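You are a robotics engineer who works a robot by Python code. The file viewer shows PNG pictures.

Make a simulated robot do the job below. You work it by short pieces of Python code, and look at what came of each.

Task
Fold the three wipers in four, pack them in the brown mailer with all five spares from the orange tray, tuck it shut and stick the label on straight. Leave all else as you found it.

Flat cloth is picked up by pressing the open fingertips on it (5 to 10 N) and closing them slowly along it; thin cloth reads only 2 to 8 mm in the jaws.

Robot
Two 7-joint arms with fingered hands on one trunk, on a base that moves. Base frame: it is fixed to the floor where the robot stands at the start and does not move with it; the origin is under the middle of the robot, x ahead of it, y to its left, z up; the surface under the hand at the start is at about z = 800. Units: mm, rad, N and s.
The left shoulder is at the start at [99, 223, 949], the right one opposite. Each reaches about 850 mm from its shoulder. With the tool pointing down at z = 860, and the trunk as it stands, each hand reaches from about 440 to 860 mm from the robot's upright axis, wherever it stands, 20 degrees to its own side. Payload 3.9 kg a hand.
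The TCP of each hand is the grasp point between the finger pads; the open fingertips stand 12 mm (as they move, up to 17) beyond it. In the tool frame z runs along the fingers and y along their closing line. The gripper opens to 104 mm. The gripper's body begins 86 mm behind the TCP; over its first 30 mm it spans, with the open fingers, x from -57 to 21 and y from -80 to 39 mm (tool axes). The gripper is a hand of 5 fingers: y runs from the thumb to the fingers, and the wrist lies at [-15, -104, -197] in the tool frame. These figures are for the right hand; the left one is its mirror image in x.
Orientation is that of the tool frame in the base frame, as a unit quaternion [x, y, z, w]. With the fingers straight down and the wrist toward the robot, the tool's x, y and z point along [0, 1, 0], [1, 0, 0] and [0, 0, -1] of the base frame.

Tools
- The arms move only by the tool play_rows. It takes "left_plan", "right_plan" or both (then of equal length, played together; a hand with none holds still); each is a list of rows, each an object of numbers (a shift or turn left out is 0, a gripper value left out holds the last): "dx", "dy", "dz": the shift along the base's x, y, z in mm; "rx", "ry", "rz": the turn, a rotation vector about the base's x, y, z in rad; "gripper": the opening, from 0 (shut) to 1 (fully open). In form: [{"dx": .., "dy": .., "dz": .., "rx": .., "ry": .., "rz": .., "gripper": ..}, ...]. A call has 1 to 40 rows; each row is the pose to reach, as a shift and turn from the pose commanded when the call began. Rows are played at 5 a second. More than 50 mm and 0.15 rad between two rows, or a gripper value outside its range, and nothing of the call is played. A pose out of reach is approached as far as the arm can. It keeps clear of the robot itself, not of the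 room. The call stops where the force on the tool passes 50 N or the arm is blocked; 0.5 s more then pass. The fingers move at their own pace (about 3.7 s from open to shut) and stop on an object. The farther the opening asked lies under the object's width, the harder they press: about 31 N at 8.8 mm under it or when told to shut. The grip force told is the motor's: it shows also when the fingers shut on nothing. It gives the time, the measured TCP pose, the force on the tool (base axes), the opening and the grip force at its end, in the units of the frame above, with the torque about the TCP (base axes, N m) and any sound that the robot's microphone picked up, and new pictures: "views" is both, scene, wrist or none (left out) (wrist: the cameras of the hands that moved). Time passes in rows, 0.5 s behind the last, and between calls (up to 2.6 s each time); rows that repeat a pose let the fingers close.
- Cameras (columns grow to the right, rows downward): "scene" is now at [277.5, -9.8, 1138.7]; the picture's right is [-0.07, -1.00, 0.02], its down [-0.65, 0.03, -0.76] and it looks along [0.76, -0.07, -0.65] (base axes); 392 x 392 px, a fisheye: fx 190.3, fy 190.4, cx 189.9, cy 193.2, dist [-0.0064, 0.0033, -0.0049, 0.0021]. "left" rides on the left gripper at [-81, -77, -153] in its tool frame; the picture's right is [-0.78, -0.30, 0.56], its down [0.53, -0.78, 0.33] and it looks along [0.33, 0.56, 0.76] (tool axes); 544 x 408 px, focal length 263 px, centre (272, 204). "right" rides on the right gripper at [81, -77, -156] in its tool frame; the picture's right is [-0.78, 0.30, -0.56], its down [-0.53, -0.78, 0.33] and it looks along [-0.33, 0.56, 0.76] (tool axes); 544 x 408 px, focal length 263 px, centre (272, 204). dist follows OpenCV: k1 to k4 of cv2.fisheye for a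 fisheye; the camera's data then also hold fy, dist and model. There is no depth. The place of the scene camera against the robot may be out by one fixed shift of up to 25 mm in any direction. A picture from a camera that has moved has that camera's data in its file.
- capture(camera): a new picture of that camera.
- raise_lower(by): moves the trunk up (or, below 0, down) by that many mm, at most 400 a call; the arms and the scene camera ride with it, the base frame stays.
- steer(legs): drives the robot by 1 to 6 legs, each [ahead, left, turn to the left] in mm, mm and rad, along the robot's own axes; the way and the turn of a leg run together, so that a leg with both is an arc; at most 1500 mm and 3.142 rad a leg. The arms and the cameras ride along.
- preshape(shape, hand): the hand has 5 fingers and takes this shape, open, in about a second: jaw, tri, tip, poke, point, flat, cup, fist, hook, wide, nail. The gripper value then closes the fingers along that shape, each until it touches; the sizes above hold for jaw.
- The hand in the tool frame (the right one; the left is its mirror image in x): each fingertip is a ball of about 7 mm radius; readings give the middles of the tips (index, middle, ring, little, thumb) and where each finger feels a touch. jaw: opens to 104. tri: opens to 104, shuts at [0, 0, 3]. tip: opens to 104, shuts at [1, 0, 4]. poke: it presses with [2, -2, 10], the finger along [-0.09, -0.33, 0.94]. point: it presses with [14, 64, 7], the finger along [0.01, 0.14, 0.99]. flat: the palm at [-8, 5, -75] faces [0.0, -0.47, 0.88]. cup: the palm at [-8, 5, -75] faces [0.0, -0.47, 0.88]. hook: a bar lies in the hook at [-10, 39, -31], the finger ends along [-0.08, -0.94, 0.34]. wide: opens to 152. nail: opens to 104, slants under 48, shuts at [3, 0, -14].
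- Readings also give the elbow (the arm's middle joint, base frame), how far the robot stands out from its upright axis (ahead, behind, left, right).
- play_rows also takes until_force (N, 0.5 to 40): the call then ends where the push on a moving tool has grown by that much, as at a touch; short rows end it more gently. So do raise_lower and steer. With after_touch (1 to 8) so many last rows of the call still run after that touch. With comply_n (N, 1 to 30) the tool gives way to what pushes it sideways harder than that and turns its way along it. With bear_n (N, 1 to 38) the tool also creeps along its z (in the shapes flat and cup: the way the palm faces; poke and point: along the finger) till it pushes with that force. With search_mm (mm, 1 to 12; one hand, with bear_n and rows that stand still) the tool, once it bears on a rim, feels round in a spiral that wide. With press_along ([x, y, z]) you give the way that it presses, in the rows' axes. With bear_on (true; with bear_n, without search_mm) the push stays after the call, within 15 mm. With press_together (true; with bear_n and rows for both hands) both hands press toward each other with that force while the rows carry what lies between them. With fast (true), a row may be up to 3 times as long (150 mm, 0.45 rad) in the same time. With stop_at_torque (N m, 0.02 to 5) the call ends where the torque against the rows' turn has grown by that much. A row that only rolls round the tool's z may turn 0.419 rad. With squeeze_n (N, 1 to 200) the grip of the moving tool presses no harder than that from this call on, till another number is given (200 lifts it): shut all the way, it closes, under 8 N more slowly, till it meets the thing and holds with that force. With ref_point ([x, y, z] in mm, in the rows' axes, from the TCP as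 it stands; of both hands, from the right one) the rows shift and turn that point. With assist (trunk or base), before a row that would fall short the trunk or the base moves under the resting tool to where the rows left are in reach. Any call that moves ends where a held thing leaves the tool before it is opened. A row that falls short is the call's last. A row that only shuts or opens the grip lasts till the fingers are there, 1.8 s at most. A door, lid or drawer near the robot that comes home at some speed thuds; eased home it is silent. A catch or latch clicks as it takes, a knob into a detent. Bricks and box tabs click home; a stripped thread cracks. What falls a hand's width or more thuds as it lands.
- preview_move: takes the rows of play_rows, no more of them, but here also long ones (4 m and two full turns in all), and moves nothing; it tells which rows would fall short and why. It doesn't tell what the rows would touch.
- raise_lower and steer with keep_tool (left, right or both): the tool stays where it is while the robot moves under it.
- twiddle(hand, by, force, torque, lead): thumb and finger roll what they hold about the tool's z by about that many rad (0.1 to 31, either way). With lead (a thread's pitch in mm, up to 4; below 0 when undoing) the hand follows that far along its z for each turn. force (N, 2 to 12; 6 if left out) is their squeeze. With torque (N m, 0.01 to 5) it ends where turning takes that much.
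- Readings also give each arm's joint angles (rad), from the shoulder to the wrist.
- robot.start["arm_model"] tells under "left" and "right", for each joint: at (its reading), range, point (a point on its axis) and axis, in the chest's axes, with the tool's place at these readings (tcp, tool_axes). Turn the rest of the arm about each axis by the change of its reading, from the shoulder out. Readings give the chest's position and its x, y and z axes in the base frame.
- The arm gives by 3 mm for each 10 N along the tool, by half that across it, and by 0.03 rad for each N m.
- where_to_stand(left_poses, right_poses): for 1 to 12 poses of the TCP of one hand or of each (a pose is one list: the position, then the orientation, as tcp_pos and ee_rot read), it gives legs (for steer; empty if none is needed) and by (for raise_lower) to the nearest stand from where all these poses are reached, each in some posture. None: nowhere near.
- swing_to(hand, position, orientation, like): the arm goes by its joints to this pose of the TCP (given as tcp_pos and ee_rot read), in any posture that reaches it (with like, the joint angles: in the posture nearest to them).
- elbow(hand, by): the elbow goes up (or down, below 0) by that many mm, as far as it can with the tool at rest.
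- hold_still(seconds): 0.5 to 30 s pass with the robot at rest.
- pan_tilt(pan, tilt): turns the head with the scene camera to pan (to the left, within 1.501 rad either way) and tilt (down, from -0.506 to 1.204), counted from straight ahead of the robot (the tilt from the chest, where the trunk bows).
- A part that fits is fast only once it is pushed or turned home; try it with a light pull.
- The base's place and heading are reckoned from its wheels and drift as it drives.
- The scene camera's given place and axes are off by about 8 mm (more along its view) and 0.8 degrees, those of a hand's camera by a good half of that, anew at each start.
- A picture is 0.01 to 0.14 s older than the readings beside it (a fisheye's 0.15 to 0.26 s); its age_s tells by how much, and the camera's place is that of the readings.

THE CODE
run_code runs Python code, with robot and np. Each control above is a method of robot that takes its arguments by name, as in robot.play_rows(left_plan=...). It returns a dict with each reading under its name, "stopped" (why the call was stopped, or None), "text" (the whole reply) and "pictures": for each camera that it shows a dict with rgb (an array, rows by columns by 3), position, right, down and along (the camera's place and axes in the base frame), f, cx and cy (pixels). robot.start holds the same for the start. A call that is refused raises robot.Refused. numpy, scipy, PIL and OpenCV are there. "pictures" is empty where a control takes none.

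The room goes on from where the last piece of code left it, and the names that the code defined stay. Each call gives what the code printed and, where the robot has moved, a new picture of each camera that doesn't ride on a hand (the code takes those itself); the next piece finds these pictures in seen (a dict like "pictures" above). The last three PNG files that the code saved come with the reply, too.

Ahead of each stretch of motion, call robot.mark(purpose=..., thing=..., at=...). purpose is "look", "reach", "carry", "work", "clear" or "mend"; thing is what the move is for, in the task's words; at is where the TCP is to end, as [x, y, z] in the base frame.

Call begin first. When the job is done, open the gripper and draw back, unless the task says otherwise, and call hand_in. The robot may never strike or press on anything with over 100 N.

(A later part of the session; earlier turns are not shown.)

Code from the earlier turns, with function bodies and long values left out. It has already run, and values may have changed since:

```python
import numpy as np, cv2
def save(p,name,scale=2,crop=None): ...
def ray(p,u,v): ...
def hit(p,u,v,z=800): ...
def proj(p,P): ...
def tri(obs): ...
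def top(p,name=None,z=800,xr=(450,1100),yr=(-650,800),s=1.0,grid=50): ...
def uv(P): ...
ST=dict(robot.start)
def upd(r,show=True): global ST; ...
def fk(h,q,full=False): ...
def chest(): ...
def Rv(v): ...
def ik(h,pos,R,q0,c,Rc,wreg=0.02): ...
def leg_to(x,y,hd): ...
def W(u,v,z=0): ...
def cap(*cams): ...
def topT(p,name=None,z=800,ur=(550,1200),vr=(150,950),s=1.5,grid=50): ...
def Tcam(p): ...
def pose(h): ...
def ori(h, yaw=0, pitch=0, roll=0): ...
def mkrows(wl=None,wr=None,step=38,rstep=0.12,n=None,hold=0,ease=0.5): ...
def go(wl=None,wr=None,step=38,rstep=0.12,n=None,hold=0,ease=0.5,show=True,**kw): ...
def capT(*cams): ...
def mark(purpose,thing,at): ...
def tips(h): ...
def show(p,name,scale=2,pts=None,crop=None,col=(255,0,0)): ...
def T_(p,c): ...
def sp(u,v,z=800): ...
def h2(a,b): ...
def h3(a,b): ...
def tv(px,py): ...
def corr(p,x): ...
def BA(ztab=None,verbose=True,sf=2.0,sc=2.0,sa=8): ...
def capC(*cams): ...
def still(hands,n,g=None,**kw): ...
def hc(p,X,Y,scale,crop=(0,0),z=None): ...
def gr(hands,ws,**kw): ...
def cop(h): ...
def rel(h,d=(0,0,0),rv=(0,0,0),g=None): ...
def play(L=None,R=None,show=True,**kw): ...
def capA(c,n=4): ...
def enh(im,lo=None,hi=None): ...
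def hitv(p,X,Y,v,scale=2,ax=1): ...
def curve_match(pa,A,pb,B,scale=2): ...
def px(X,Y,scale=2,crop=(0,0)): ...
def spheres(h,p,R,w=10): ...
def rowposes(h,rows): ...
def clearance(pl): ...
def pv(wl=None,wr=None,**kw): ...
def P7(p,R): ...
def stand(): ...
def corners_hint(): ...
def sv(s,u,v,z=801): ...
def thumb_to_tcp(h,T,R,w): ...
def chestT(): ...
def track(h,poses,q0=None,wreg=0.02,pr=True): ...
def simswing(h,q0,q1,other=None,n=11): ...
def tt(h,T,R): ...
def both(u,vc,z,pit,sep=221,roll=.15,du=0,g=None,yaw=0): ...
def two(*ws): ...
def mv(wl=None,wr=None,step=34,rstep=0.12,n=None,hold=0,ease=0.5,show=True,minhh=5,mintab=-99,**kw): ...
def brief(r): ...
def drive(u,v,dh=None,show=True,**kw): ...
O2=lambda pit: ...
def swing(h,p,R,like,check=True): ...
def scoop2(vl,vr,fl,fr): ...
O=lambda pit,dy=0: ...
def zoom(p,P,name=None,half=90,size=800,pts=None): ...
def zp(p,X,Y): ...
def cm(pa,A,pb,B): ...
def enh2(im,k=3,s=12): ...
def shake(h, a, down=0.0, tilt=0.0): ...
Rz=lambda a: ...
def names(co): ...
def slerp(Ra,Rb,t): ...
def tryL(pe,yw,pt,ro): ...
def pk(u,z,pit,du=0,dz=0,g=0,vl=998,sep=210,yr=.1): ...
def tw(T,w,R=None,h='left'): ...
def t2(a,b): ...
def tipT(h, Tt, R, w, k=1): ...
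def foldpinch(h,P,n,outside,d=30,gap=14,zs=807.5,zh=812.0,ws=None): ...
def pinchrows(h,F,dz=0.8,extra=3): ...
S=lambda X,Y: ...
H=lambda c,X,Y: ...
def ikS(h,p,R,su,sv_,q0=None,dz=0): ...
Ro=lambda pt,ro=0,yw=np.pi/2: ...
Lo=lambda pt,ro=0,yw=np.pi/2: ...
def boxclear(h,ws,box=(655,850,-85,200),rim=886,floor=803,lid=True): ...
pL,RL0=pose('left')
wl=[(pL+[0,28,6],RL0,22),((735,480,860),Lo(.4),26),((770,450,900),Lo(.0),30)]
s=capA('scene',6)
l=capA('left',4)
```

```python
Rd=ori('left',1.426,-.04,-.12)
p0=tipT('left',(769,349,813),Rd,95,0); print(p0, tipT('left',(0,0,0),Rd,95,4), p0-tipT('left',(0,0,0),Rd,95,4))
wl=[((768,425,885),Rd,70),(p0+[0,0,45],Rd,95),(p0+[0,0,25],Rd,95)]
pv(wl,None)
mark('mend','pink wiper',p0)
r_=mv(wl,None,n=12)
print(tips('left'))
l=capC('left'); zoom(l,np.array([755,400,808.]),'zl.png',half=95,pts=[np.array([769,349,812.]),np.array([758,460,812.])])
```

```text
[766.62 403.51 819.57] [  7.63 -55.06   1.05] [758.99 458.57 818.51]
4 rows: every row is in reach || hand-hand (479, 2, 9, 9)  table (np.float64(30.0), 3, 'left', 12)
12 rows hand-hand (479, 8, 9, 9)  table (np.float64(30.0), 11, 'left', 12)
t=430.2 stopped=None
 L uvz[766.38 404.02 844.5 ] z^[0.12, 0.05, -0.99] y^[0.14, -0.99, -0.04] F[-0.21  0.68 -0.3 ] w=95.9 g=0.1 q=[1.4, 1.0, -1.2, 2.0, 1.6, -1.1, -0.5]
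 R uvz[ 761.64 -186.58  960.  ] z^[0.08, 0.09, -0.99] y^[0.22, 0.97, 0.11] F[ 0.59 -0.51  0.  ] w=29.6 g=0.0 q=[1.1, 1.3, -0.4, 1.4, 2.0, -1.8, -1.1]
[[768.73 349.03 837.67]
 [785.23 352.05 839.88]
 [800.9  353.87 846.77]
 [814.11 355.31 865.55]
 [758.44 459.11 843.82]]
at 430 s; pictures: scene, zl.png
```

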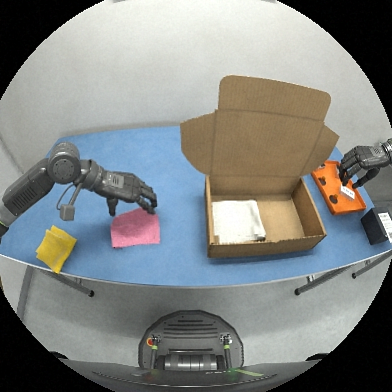

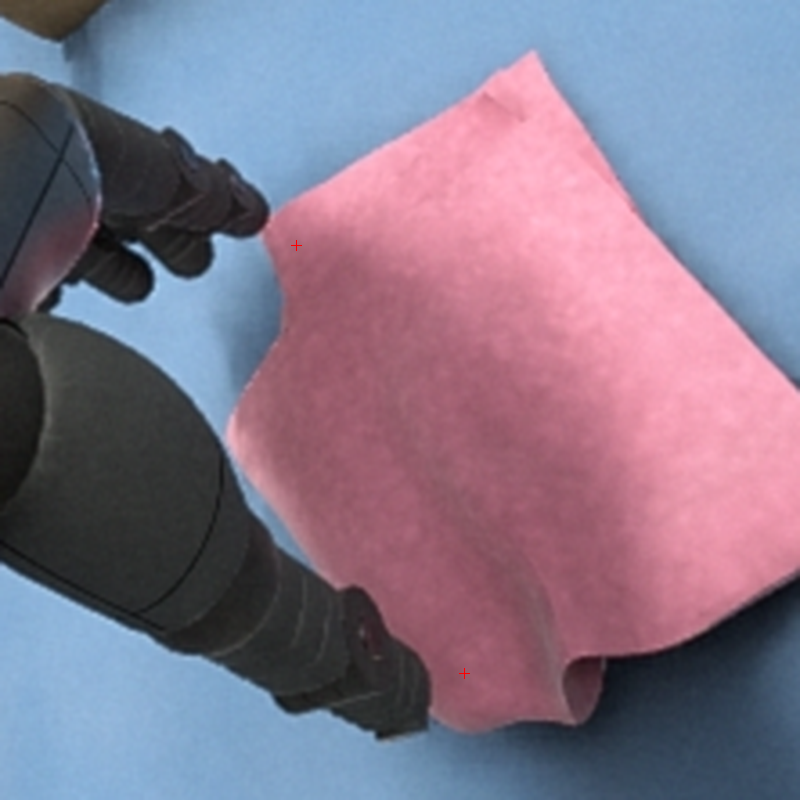

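```python
Rd2=ori('left',1.426,-.025,-.12)
r_=mv([(p0+[0,0,-1.5],Rd2,95)],None,step=10,show=False)
rows=[rel('left',(0,0,-1))]*3+[rel('left',(29*t,-2*t,-1)) for t in (.15,.33,.5,.67,.85,1)]
mark('mend','pink wiper',p0+[29,-2,-4])
r_=play(rows,None,bear_n=3)
print(tips('left'))
s,l=capC('scene','left'); s=capA('scene',4)
zoom(l,np.array([755,400,808.]),'zl.png',half=95); top(s,'t.png',808,(620,880),(280,560),3,50)
```

```text
t=433.7 stopped=None
 L uvz[796.23 401.58 812.2 ] z^[0.11, 0.04, -0.99] y^[0.15, -0.99, -0.03] F[-1.46  0.88  2.  ] w=94.4 g=0.1 q=[1.4, 0.9, -1.3, 1.9, 1.6, -1.1, -0.6]
 R uvz[ 761.55 -186.6   959.9 ] z^[0.08, 0.09, -0.99] y^[0.22, 0.97, 0.1] F[ 0.72 -0.09 -0.1 ] w=29.6 g=0.0 q=[1.1, 1.3, -0.4, 1.4, 2.0, -1.8, -1.2]
  > left_touch: [[-7.3, 53.9, 10.6], [5.8, 56.2, 12.1], -, -, -]
[[799.53 347.83 806.59]
 [813.99 349.8  808.34]
 [831.13 351.73 814.94]
 [844.37 353.46 833.67]
 [787.89 456.61 810.94]]
at 434 s; pictures: scene, zl.png, t.png
```

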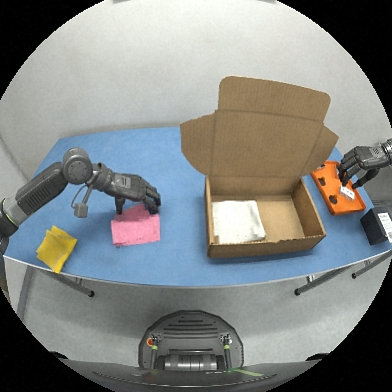

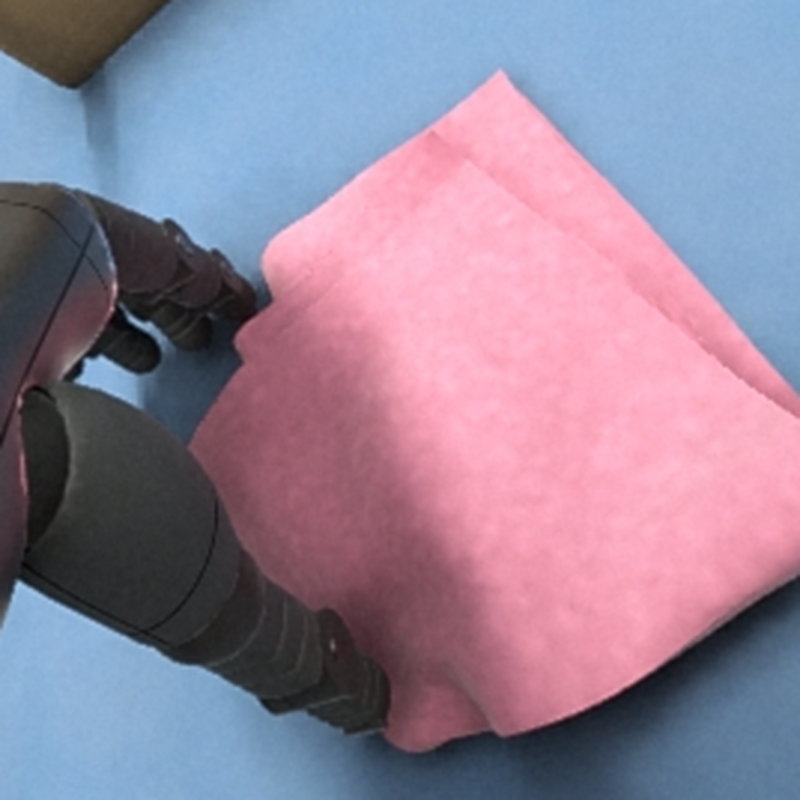

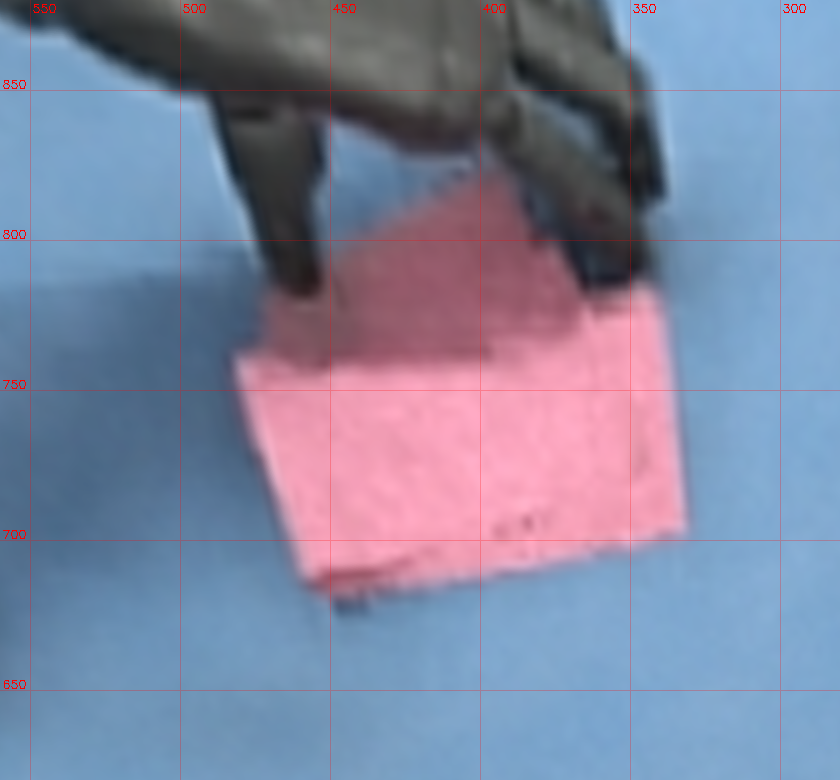

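```python
pL,RL0=pose('left'); pR,RR0=pose('right')
wl=[(pL+[0,0,25],RL0,95),((770,480,900),Lo(0),70),((720,620,930),Lo(-.05,0,1.65),40),((680,690,930),Lo(-.1,0,1.75),32)]
wr=[((735,-100,965),ori('right',1.4,.1,-.05),30),((730,100,965),ori('right',1.5,.05,-.03),30),((730,280,955),ori('right',1.65,0,0),30),((725,430,895),ori('right',1.8,-.1,0),30)]
pv(wl,wr); print(boxclear('right',wr))
mark('mend','pink wiper',wr[-1][0])
r_=mv(wl,wr,step=36)
s,l,r=capC('scene','left','right'); s=capA('scene',4)
show(l,'l.png',2); show(r,'r.png',2); show(s,'s.png',2)
```

```text
19 rows: every row is in reach || hand-hand (157, 18, 11, 8)  table (np.float64(3.4), 0, 'left', 12)
[(59, 'dust', 8), (62, 'dust', 8), (42, 'back', 3), (69, 'dust', 3)]
20 rows hand-hand (157, 19, 11, 8)  table (np.float64(3.2), 0, 'left', 12)
t=438.9 stopped=None
 L uvz[680.47 690.87 929.  ] z^[0.01, 0.09, -1.0] y^[-0.17, -0.98, -0.09] F[-0.23  0.17 -0.3 ] w=31.6 g=0.0 q=[1.5, 1.5, -1.0, 1.7, 2.1, -1.8, -1.4]
 R uvz[724.71 430.39 896.  ] z^[0.02, -0.1, -0.99] y^[-0.23, 0.97, -0.1] F[-0.22 -0.54 -0.1 ] w=29.6 g=0.0 q=[1.5, -0.1, -1.2, 1.4, 1.5, -1.4, -0.4]
at 439 s; pictures: scene, l.png, r.png, s.png
```

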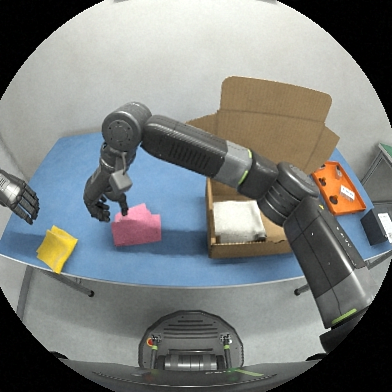

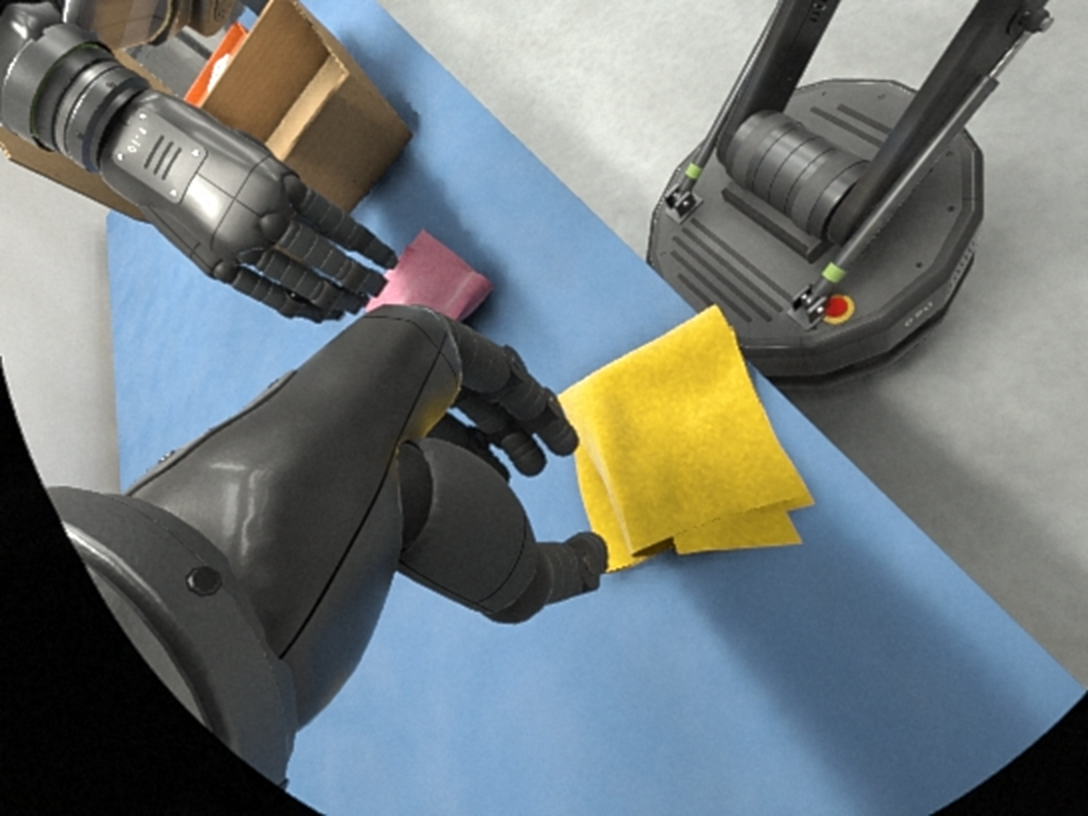

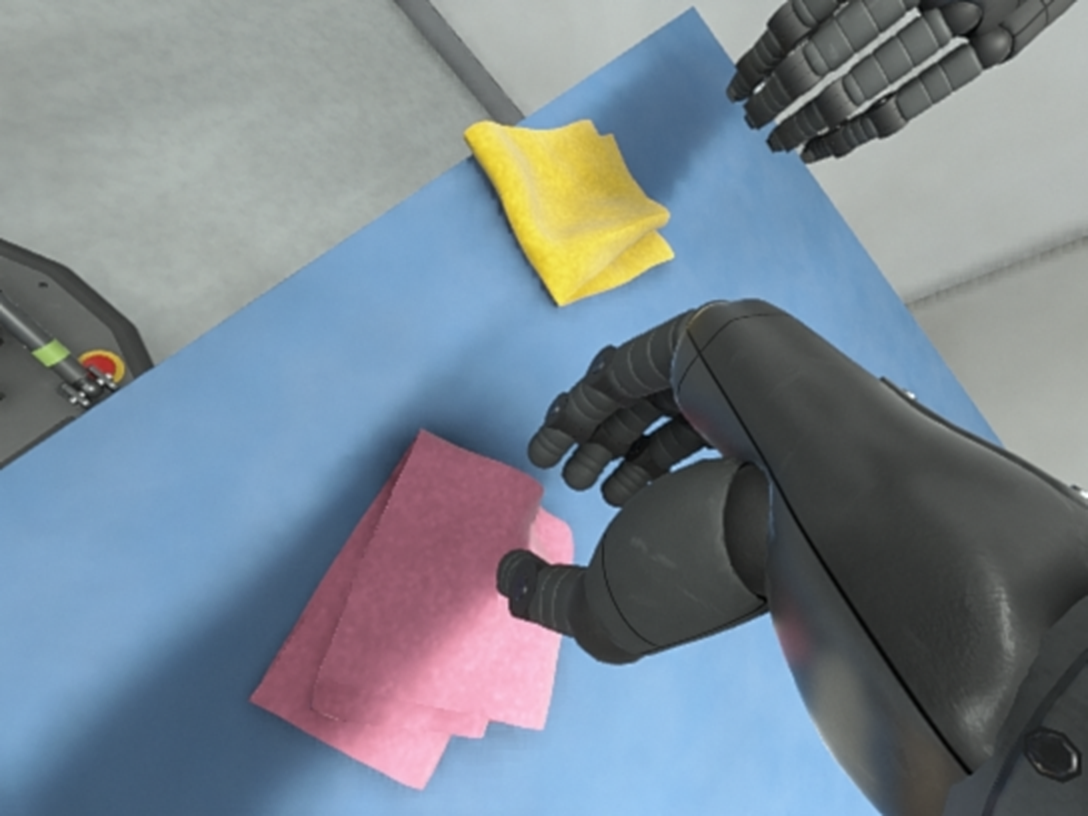

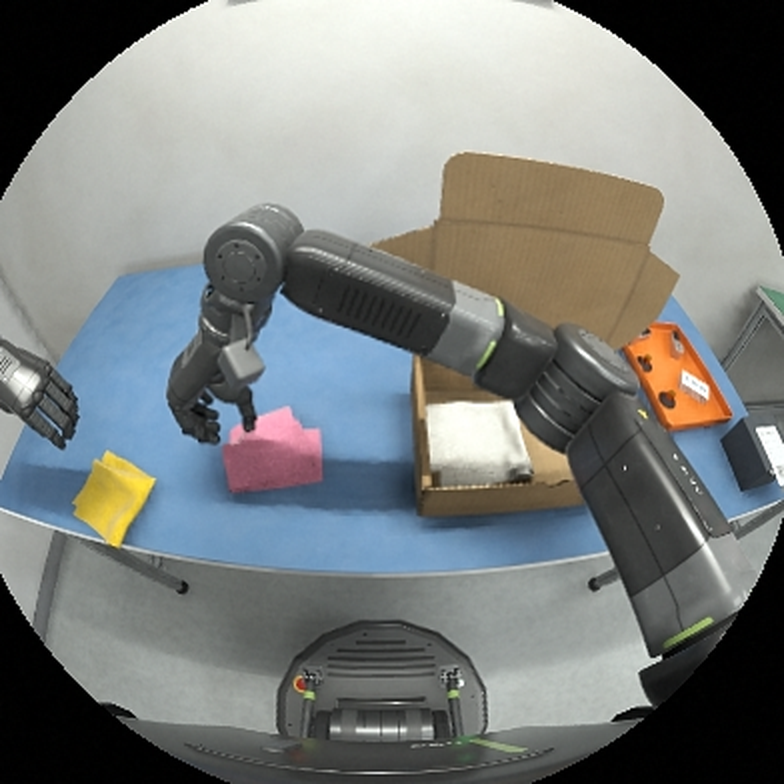

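```python
r=capA('right',4); s=capA('scene',6)
for n,(X,Y,z) in dict(S1near=(421,429,812),S1pleat=(543,485,820),S1far=(570,525,808),L4near=(313,707,808),L4far=(544,728,808),step=(485,737,810),lownear=(251,700,803),lowtuck=(421,790,814)).items(): print(n,hit(*H(r,X,Y),z))
print('yellow S1 near',tri([H(r,466,130),H(l,716,305)]),'far',tri([H(r,560,305),H(l,558,395)]))
print('yellow corners',tri([H(r,590,120),H(l,815,505)]),tri([H(r,612,135),H(l,802,543)]),tri([H(r,673,257),H(l,606,572)]),tri([H(r,668,213),H(l,632,555)]))
zoom(r,np.array([745,410,808.]),'zr.png',half=90); zoom(s,np.array([745,400,808.]),'zs.png',half=100)
print(ST['left_elbow'],ST['left_joint angles'])
```

```text
S1near [681.63 452.95 812.  ]
S1pleat [747.39 474.3  820.  ]
S1far [778.65 474.65 808.  ]
L4near [726.49 338.38 808.  ]
L4far [825.04 387.   808.  ]
step [798.47 367.98 810.  ]
lownear [706.54 328.07 803.  ]
lowtuck [783.01 338.35 814.  ]
yellow S1 near (array([576.13, 610.94, 813.26]), [1.4626990315110358, 1.462536153779834]) far (array([689.61, 576.87, 808.74]), [2.17081438921518, 2.170869093488416])
yellow corners (array([613.6 , 729.87, 802.76]), [1.485901724974421, 1.4861997528630215]) (array([631.69, 740.46, 802.32]), [2.0552865696688736, 2.055570679137958]) (array([728.2 , 692.12, 810.26]), [2.4161474088707813, 2.4163341894066868]) (array([701.96, 698.22, 826.47]), [0.8051777741720569, 0.8055997855196539])
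[540.0, 729.0, 1057.0] [1.47, 1.471, -1.047, 1.674, 2.136, -1.794, -1.414]
at 439 s; pictures: zr.png, zs.png
```

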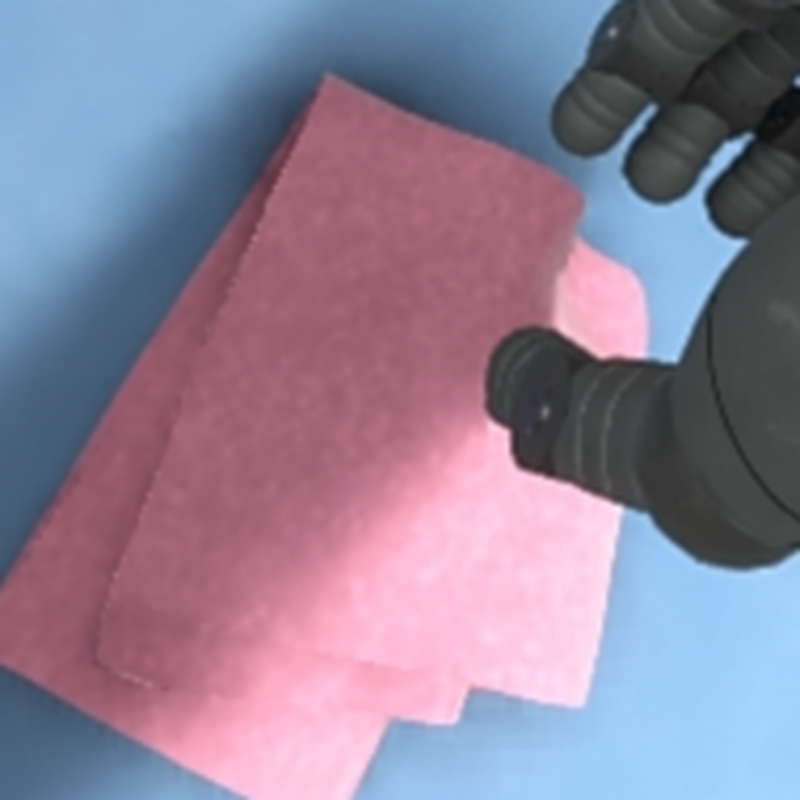

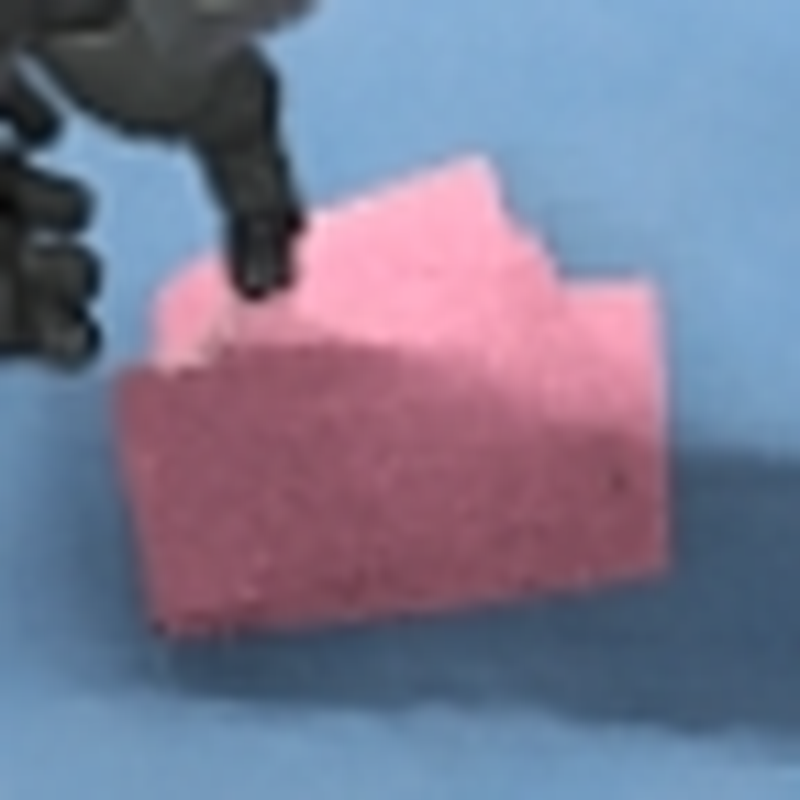

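```python
FK=foldpinch('right',(722,466),(-.31,.95),'fingers',d=29,zs=809.3,zh=814,ws=[30,25,20,15,10,5,0])
FY=foldpinch('left',(633,593),(-.287,-.958),'fingers',d=30,zs=809,zh=813.5,ws=[30,25,20,15,10,5,0])
print(FK[0][0],FY[0][0])
wr=[(FK[0][0]+[0,0,35],FK[0][1],31),(FK[0][0]+[0,0,12],FK[0][1],31),(FK[0][0]+[0,0,1.0],FK[0][1],31)]
wl=[((665,680,900),Lo(-.15,0,1.7),32),((655,672,880),Lo(-.2,0,1.72),32),((650,668,870),Lo(-.2,0,1.75),32)]
pv(wl,wr)
mark('mend','pink wiper',FK[0][0])
r_=mv(wl,wr,step=16)
print(tips('right'))
l,r=capC('left','right'); zoom(r,np.array([730,450,812.]),'z0.png',half=70); show(l,'l.png',2)
```

```text
[723.79 460.52 815.08] [634.94 599.48 814.68]
3 rows: every row is in reach || hand-hand (110, 2, 11, 7)  table (np.float64(2.1), 2, 'right', 12)
7 rows hand-hand (110, 6, 11, 7)  table (np.float64(2.1), 6, 'right', 12)
t=440.8 stopped=None
 L uvz[649.83 667.76 869.9 ] z^[0.03, 0.19, -0.98] y^[-0.17, -0.96, -0.2] F[0.19 0.74 0.  ] w=31.6 g=0.2 q=[1.4, 1.6, -1.1, 1.9, 2.0, -1.6, -1.4]
 R uvz[723.99 460.35 815.4 ] z^[0.03, -0.1, -0.99] y^[-0.31, 0.95, -0.1] F[-0.43 -0.47  0.1 ] w=29.6 g=0.0 q=[1.6, -0.1, -1.5, 1.3, 1.7, -1.1, -0.5]
[[711.32 478.16 809.14]
 [727.82 483.98 809.09]
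 [742.   490.18 812.76]
 [757.07 498.16 824.32]
 [731.19 438.34 815.06]]
at 441 s; pictures: scene, z0.png, l.png
```

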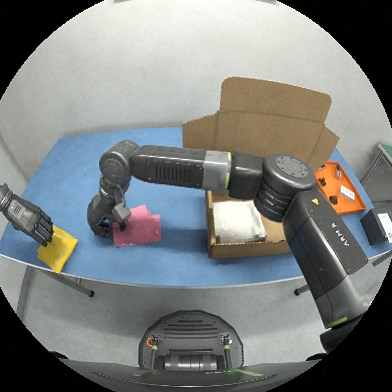

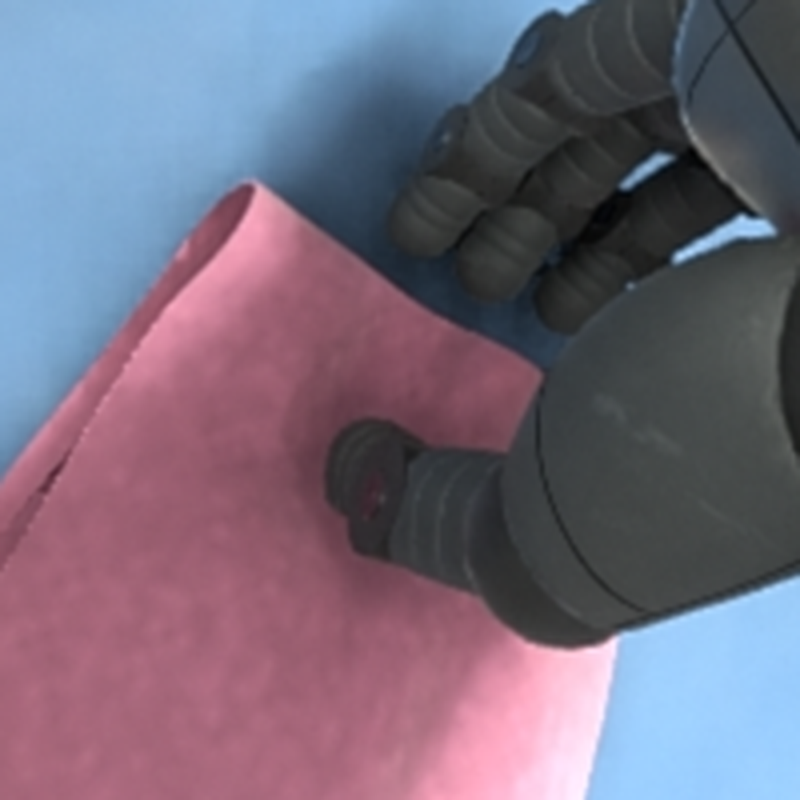

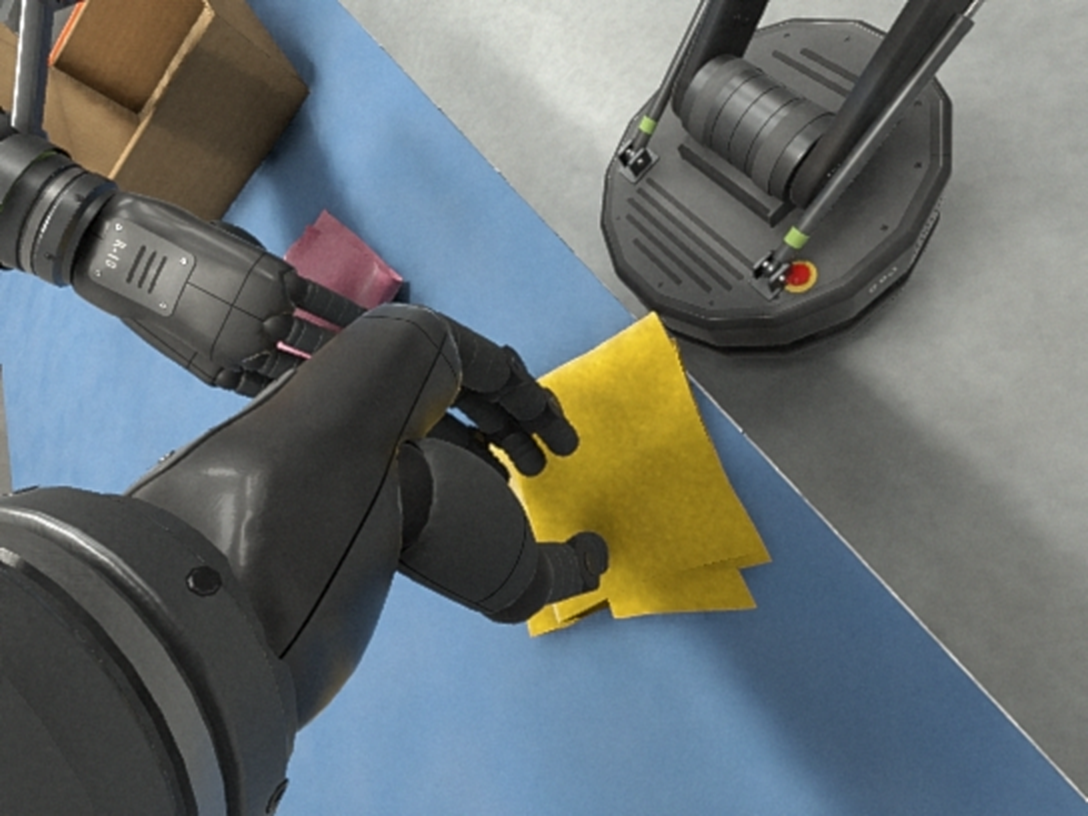

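```python
mark('mend','pink wiper',FK[-1][0])
r_=play(None,pinchrows('right',FK,dz=-0.6),squeeze_n=15)
p_,R_=pose('right'); print((tips('right')-p_)@R_)
r=capC('right'); zoom(r,np.array([730,450,812.]),'z0.png',half=70)
```

```text
t=443.0 stopped=None
 L uvz[649.92 667.78 869.9 ] z^[0.03, 0.19, -0.98] y^[-0.17, -0.96, -0.2] F[-0.11  0.69  0.1 ] w=31.6 g=0.1 q=[1.4, 1.6, -1.1, 1.9, 2.0, -1.6, -1.4]
 R uvz[728.65 447.62 815.1 ] z^[0.09, -0.24, -0.97] y^[-0.3, 0.92, -0.26] F[-0.99 -0.16 -0.1 ] w=0.0 g=14.5 q=[1.7, -0.2, -1.6, 1.3, 1.7, -1.2, -0.5]
  > left_mean force: [0.04, 0.68, 0.06]
  > right_mean force: [-1.02, 0.61, 0.68]
[[  6.9   4.8   4.5]
 [-11.6   2.2   5.2]
 [-27.7  -1.4   0.8]
 [-42.7   1.2 -11.8]
 [ -0.2  -6.8   4.3]]
at 443 s; pictures: scene, z0.png
```

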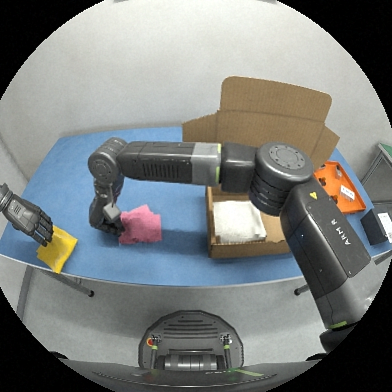

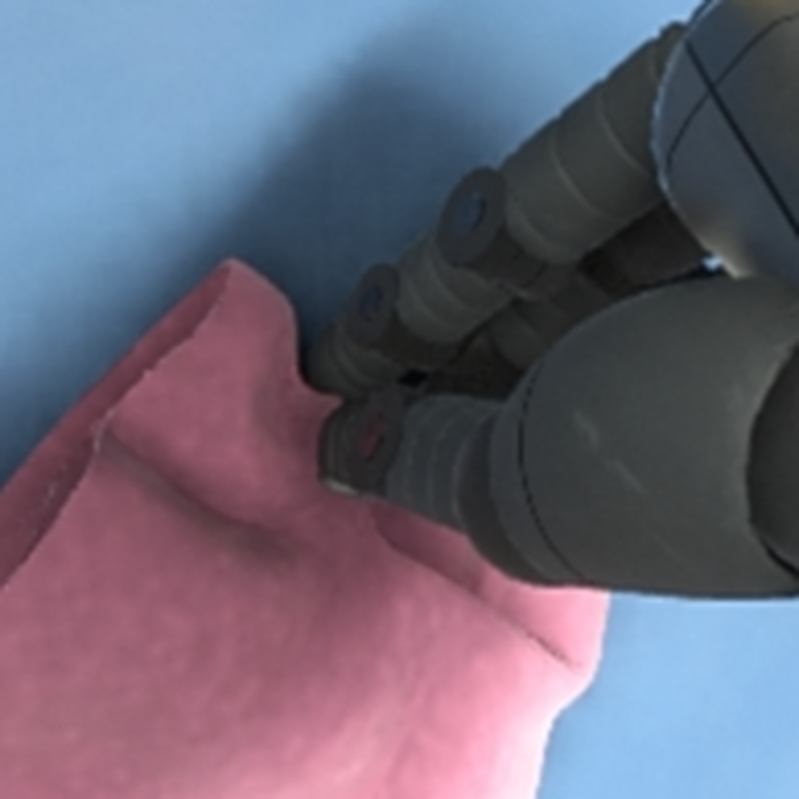

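```python
pR,RR0=pose('right'); nK=np.array([-.31,.95,0])
wr=[(pR+[0,0,8],RR0,0),(pR+[0,0,40]-nK*6,RR0,0)]
mark('mend','pink wiper',wr[-1][0])
r_=mv(None,wr,step=13)
l,r=capC('left','right'); s=capA('scene',4)
zoom(r,np.array([735,420,825.]),'z0.png',half=90); zoom(s,np.array([735,420,825.]),'zs.png',half=100); zoom(l,np.array([735,420,825.]),'zl.png',half=100)
```

```text
4 rows hand-hand (114, 1, 8, 6)  table (np.float64(9.9), 0, 'right', 12)
t=444.4 stopped=None
 L uvz[649.92 667.78 870.  ] z^[0.03, 0.19, -0.98] y^[-0.17, -0.96, -0.2] F[-0.13  0.79  0.  ] w=31.6 g=0.1 q=[1.4, 1.6, -1.1, 1.9, 2.0, -1.6, -1.4]
 R uvz[730.27 441.91 855.1 ] z^[0.09, -0.24, -0.97] y^[-0.3, 0.92, -0.26] F[-0.94 -0.45 -0.5 ] w=0.0 g=15.2 q=[1.7, -0.1, -1.5, 1.3, 1.7, -1.3, -0.5]
at 444 s; pictures: scene, z0.png, zs.png, zl.png
```

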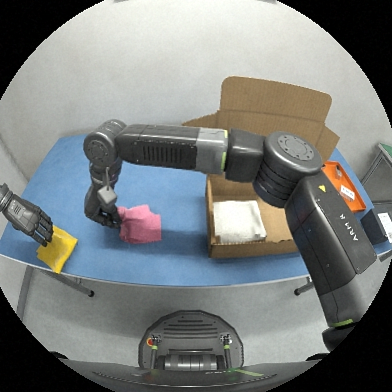

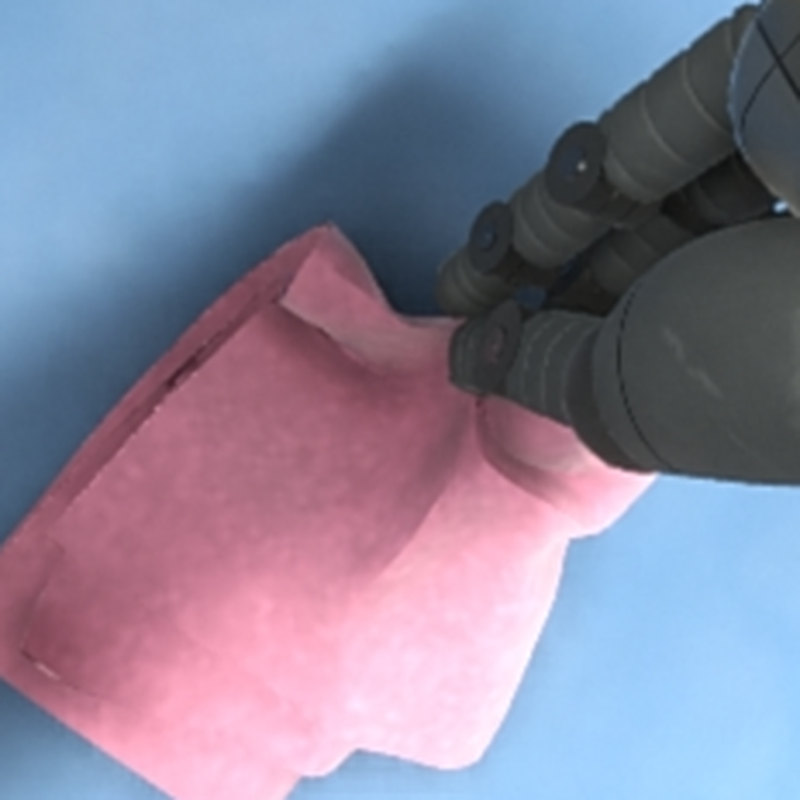

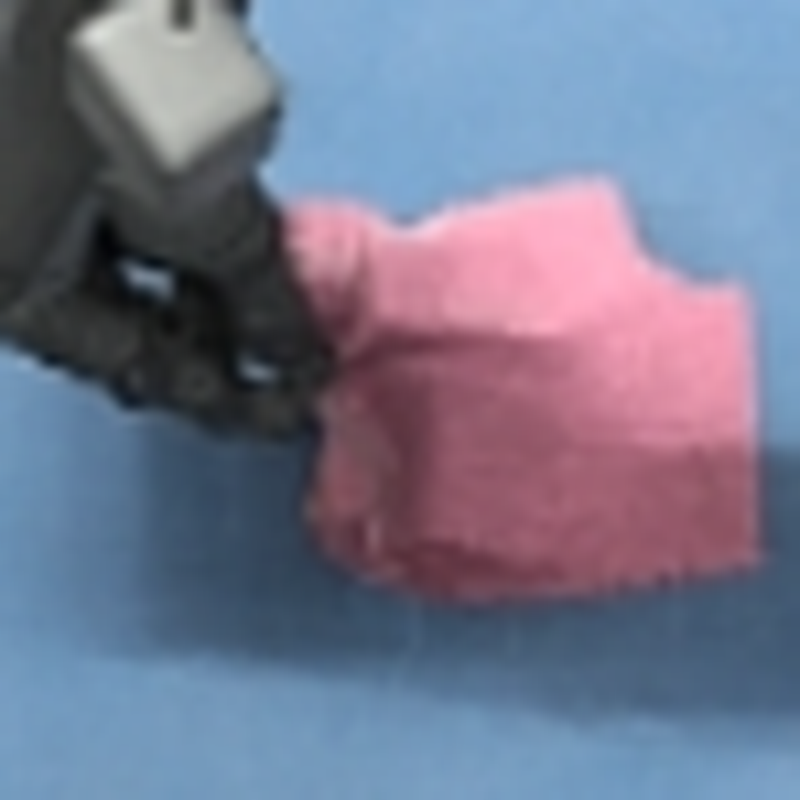

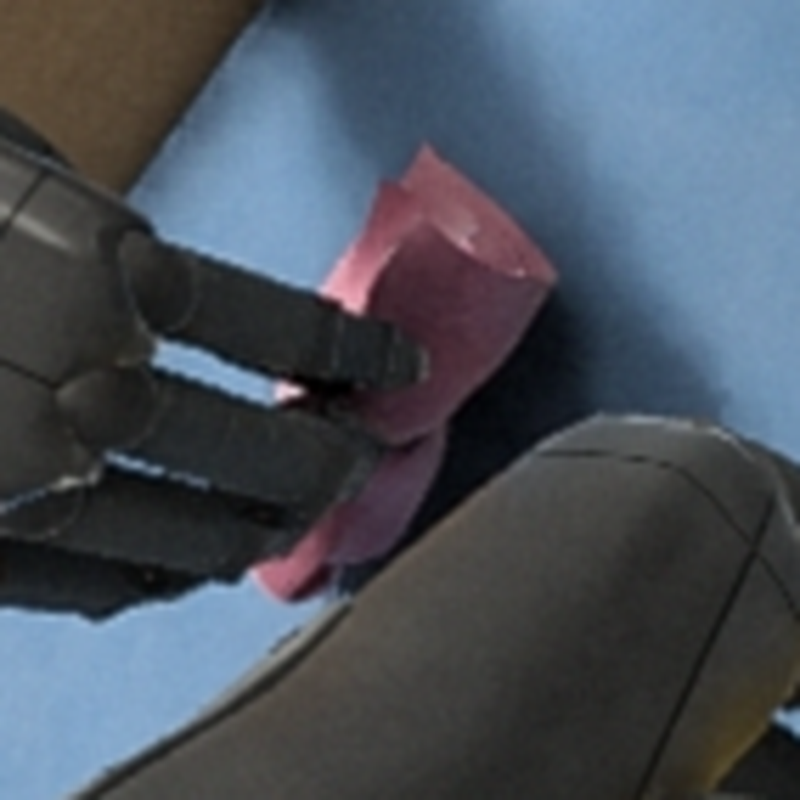

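```python
pR,RR0=pose('right')
wr=[((738,415,900),slerp(RR0,Ro(0),.4),0),((748,375,965),Ro(0.05,-.03),0)]
mark('mend','pink wiper',wr[-1][0])
r_=mv(None,wr,step=18)
l,r=capC('left','right'); s=capA('scene',4)
P=np.array([748,375,910.])
zoom(r,P,'z0.png',half=100); zoom(s,P,'zs.png',half=110); show(l,'l.png',2)
```

```text
8 rows hand-hand (124, 0, 8, 7)  table (np.float64(51.1), 0, 'right', 12)
t=446.7 stopped=None
 L uvz[650.08 668.11 869.7 ] z^[0.03, 0.19, -0.98] y^[-0.17, -0.96, -0.2] F[ 0.13  0.43 -0.3 ] w=31.6 g=0.2 q=[1.4, 1.6, -1.1, 1.9, 2.0, -1.6, -1.4]
 R uvz[747.6  375.71 964.9 ] z^[0.03, 0.05, -1.0] y^[-0.0, 1.0, 0.05] F[ 0.26 -0.36  0.  ] w=0.0 g=15.2 q=[1.8, 0.3, -1.4, 1.7, 1.8, -1.1, -0.2]
at 447 s; pictures: scene, z0.png, zs.png, l.png
```

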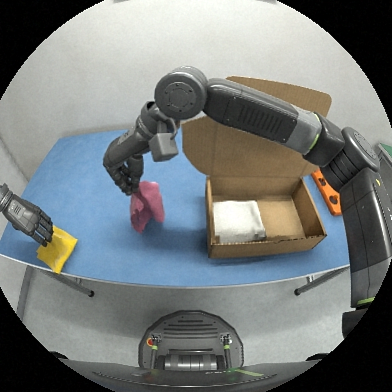

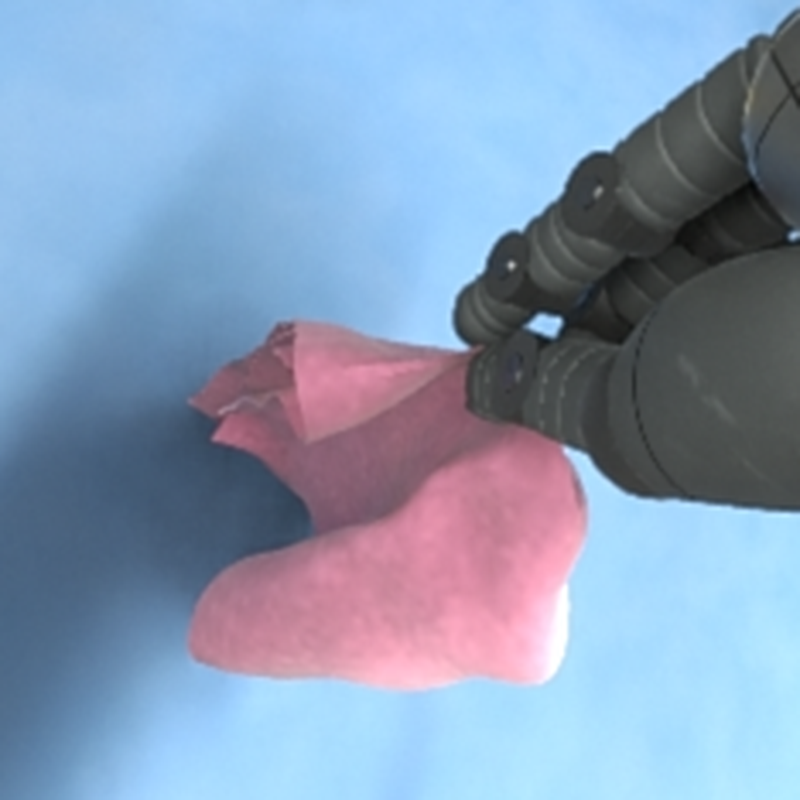

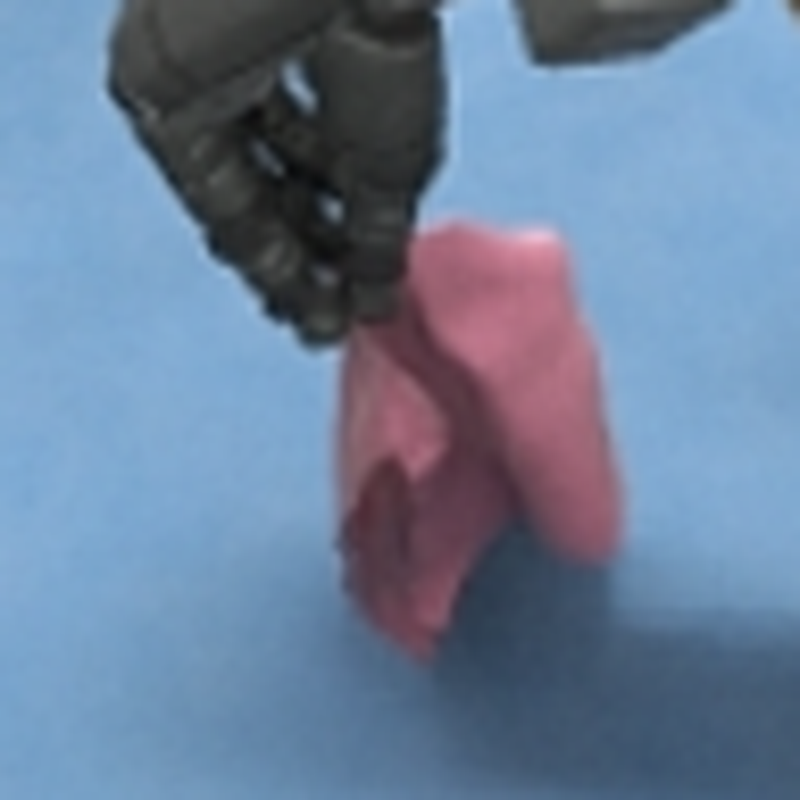

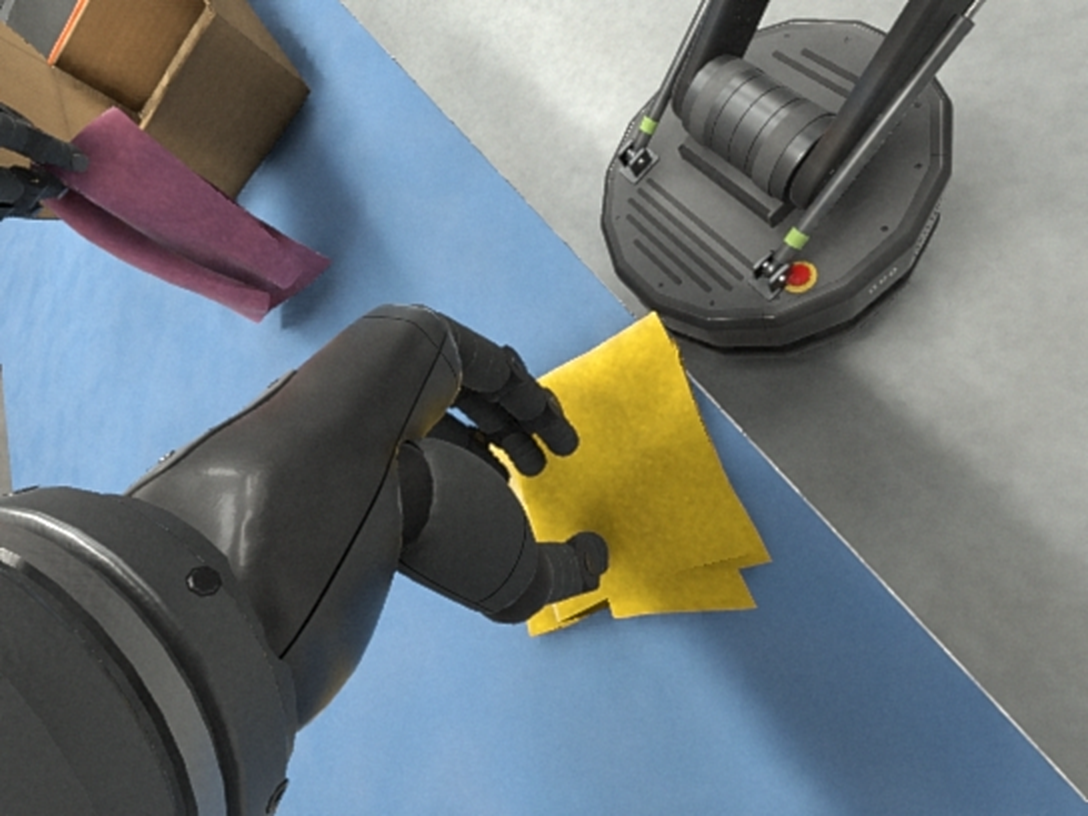

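```python
l=capA('left',4); r=capA('right',4); s=capA('scene',8)
zoom(r,np.array([715,375,915.]),'z0.png',half=55); zoom(s,np.array([715,375,905.]),'zs.png',half=70); zoom(l,np.array([725,375,900.]),'zl.png',half=85)
```

```text
at 448 s; pictures: z0.png, zs.png, zl.png
```

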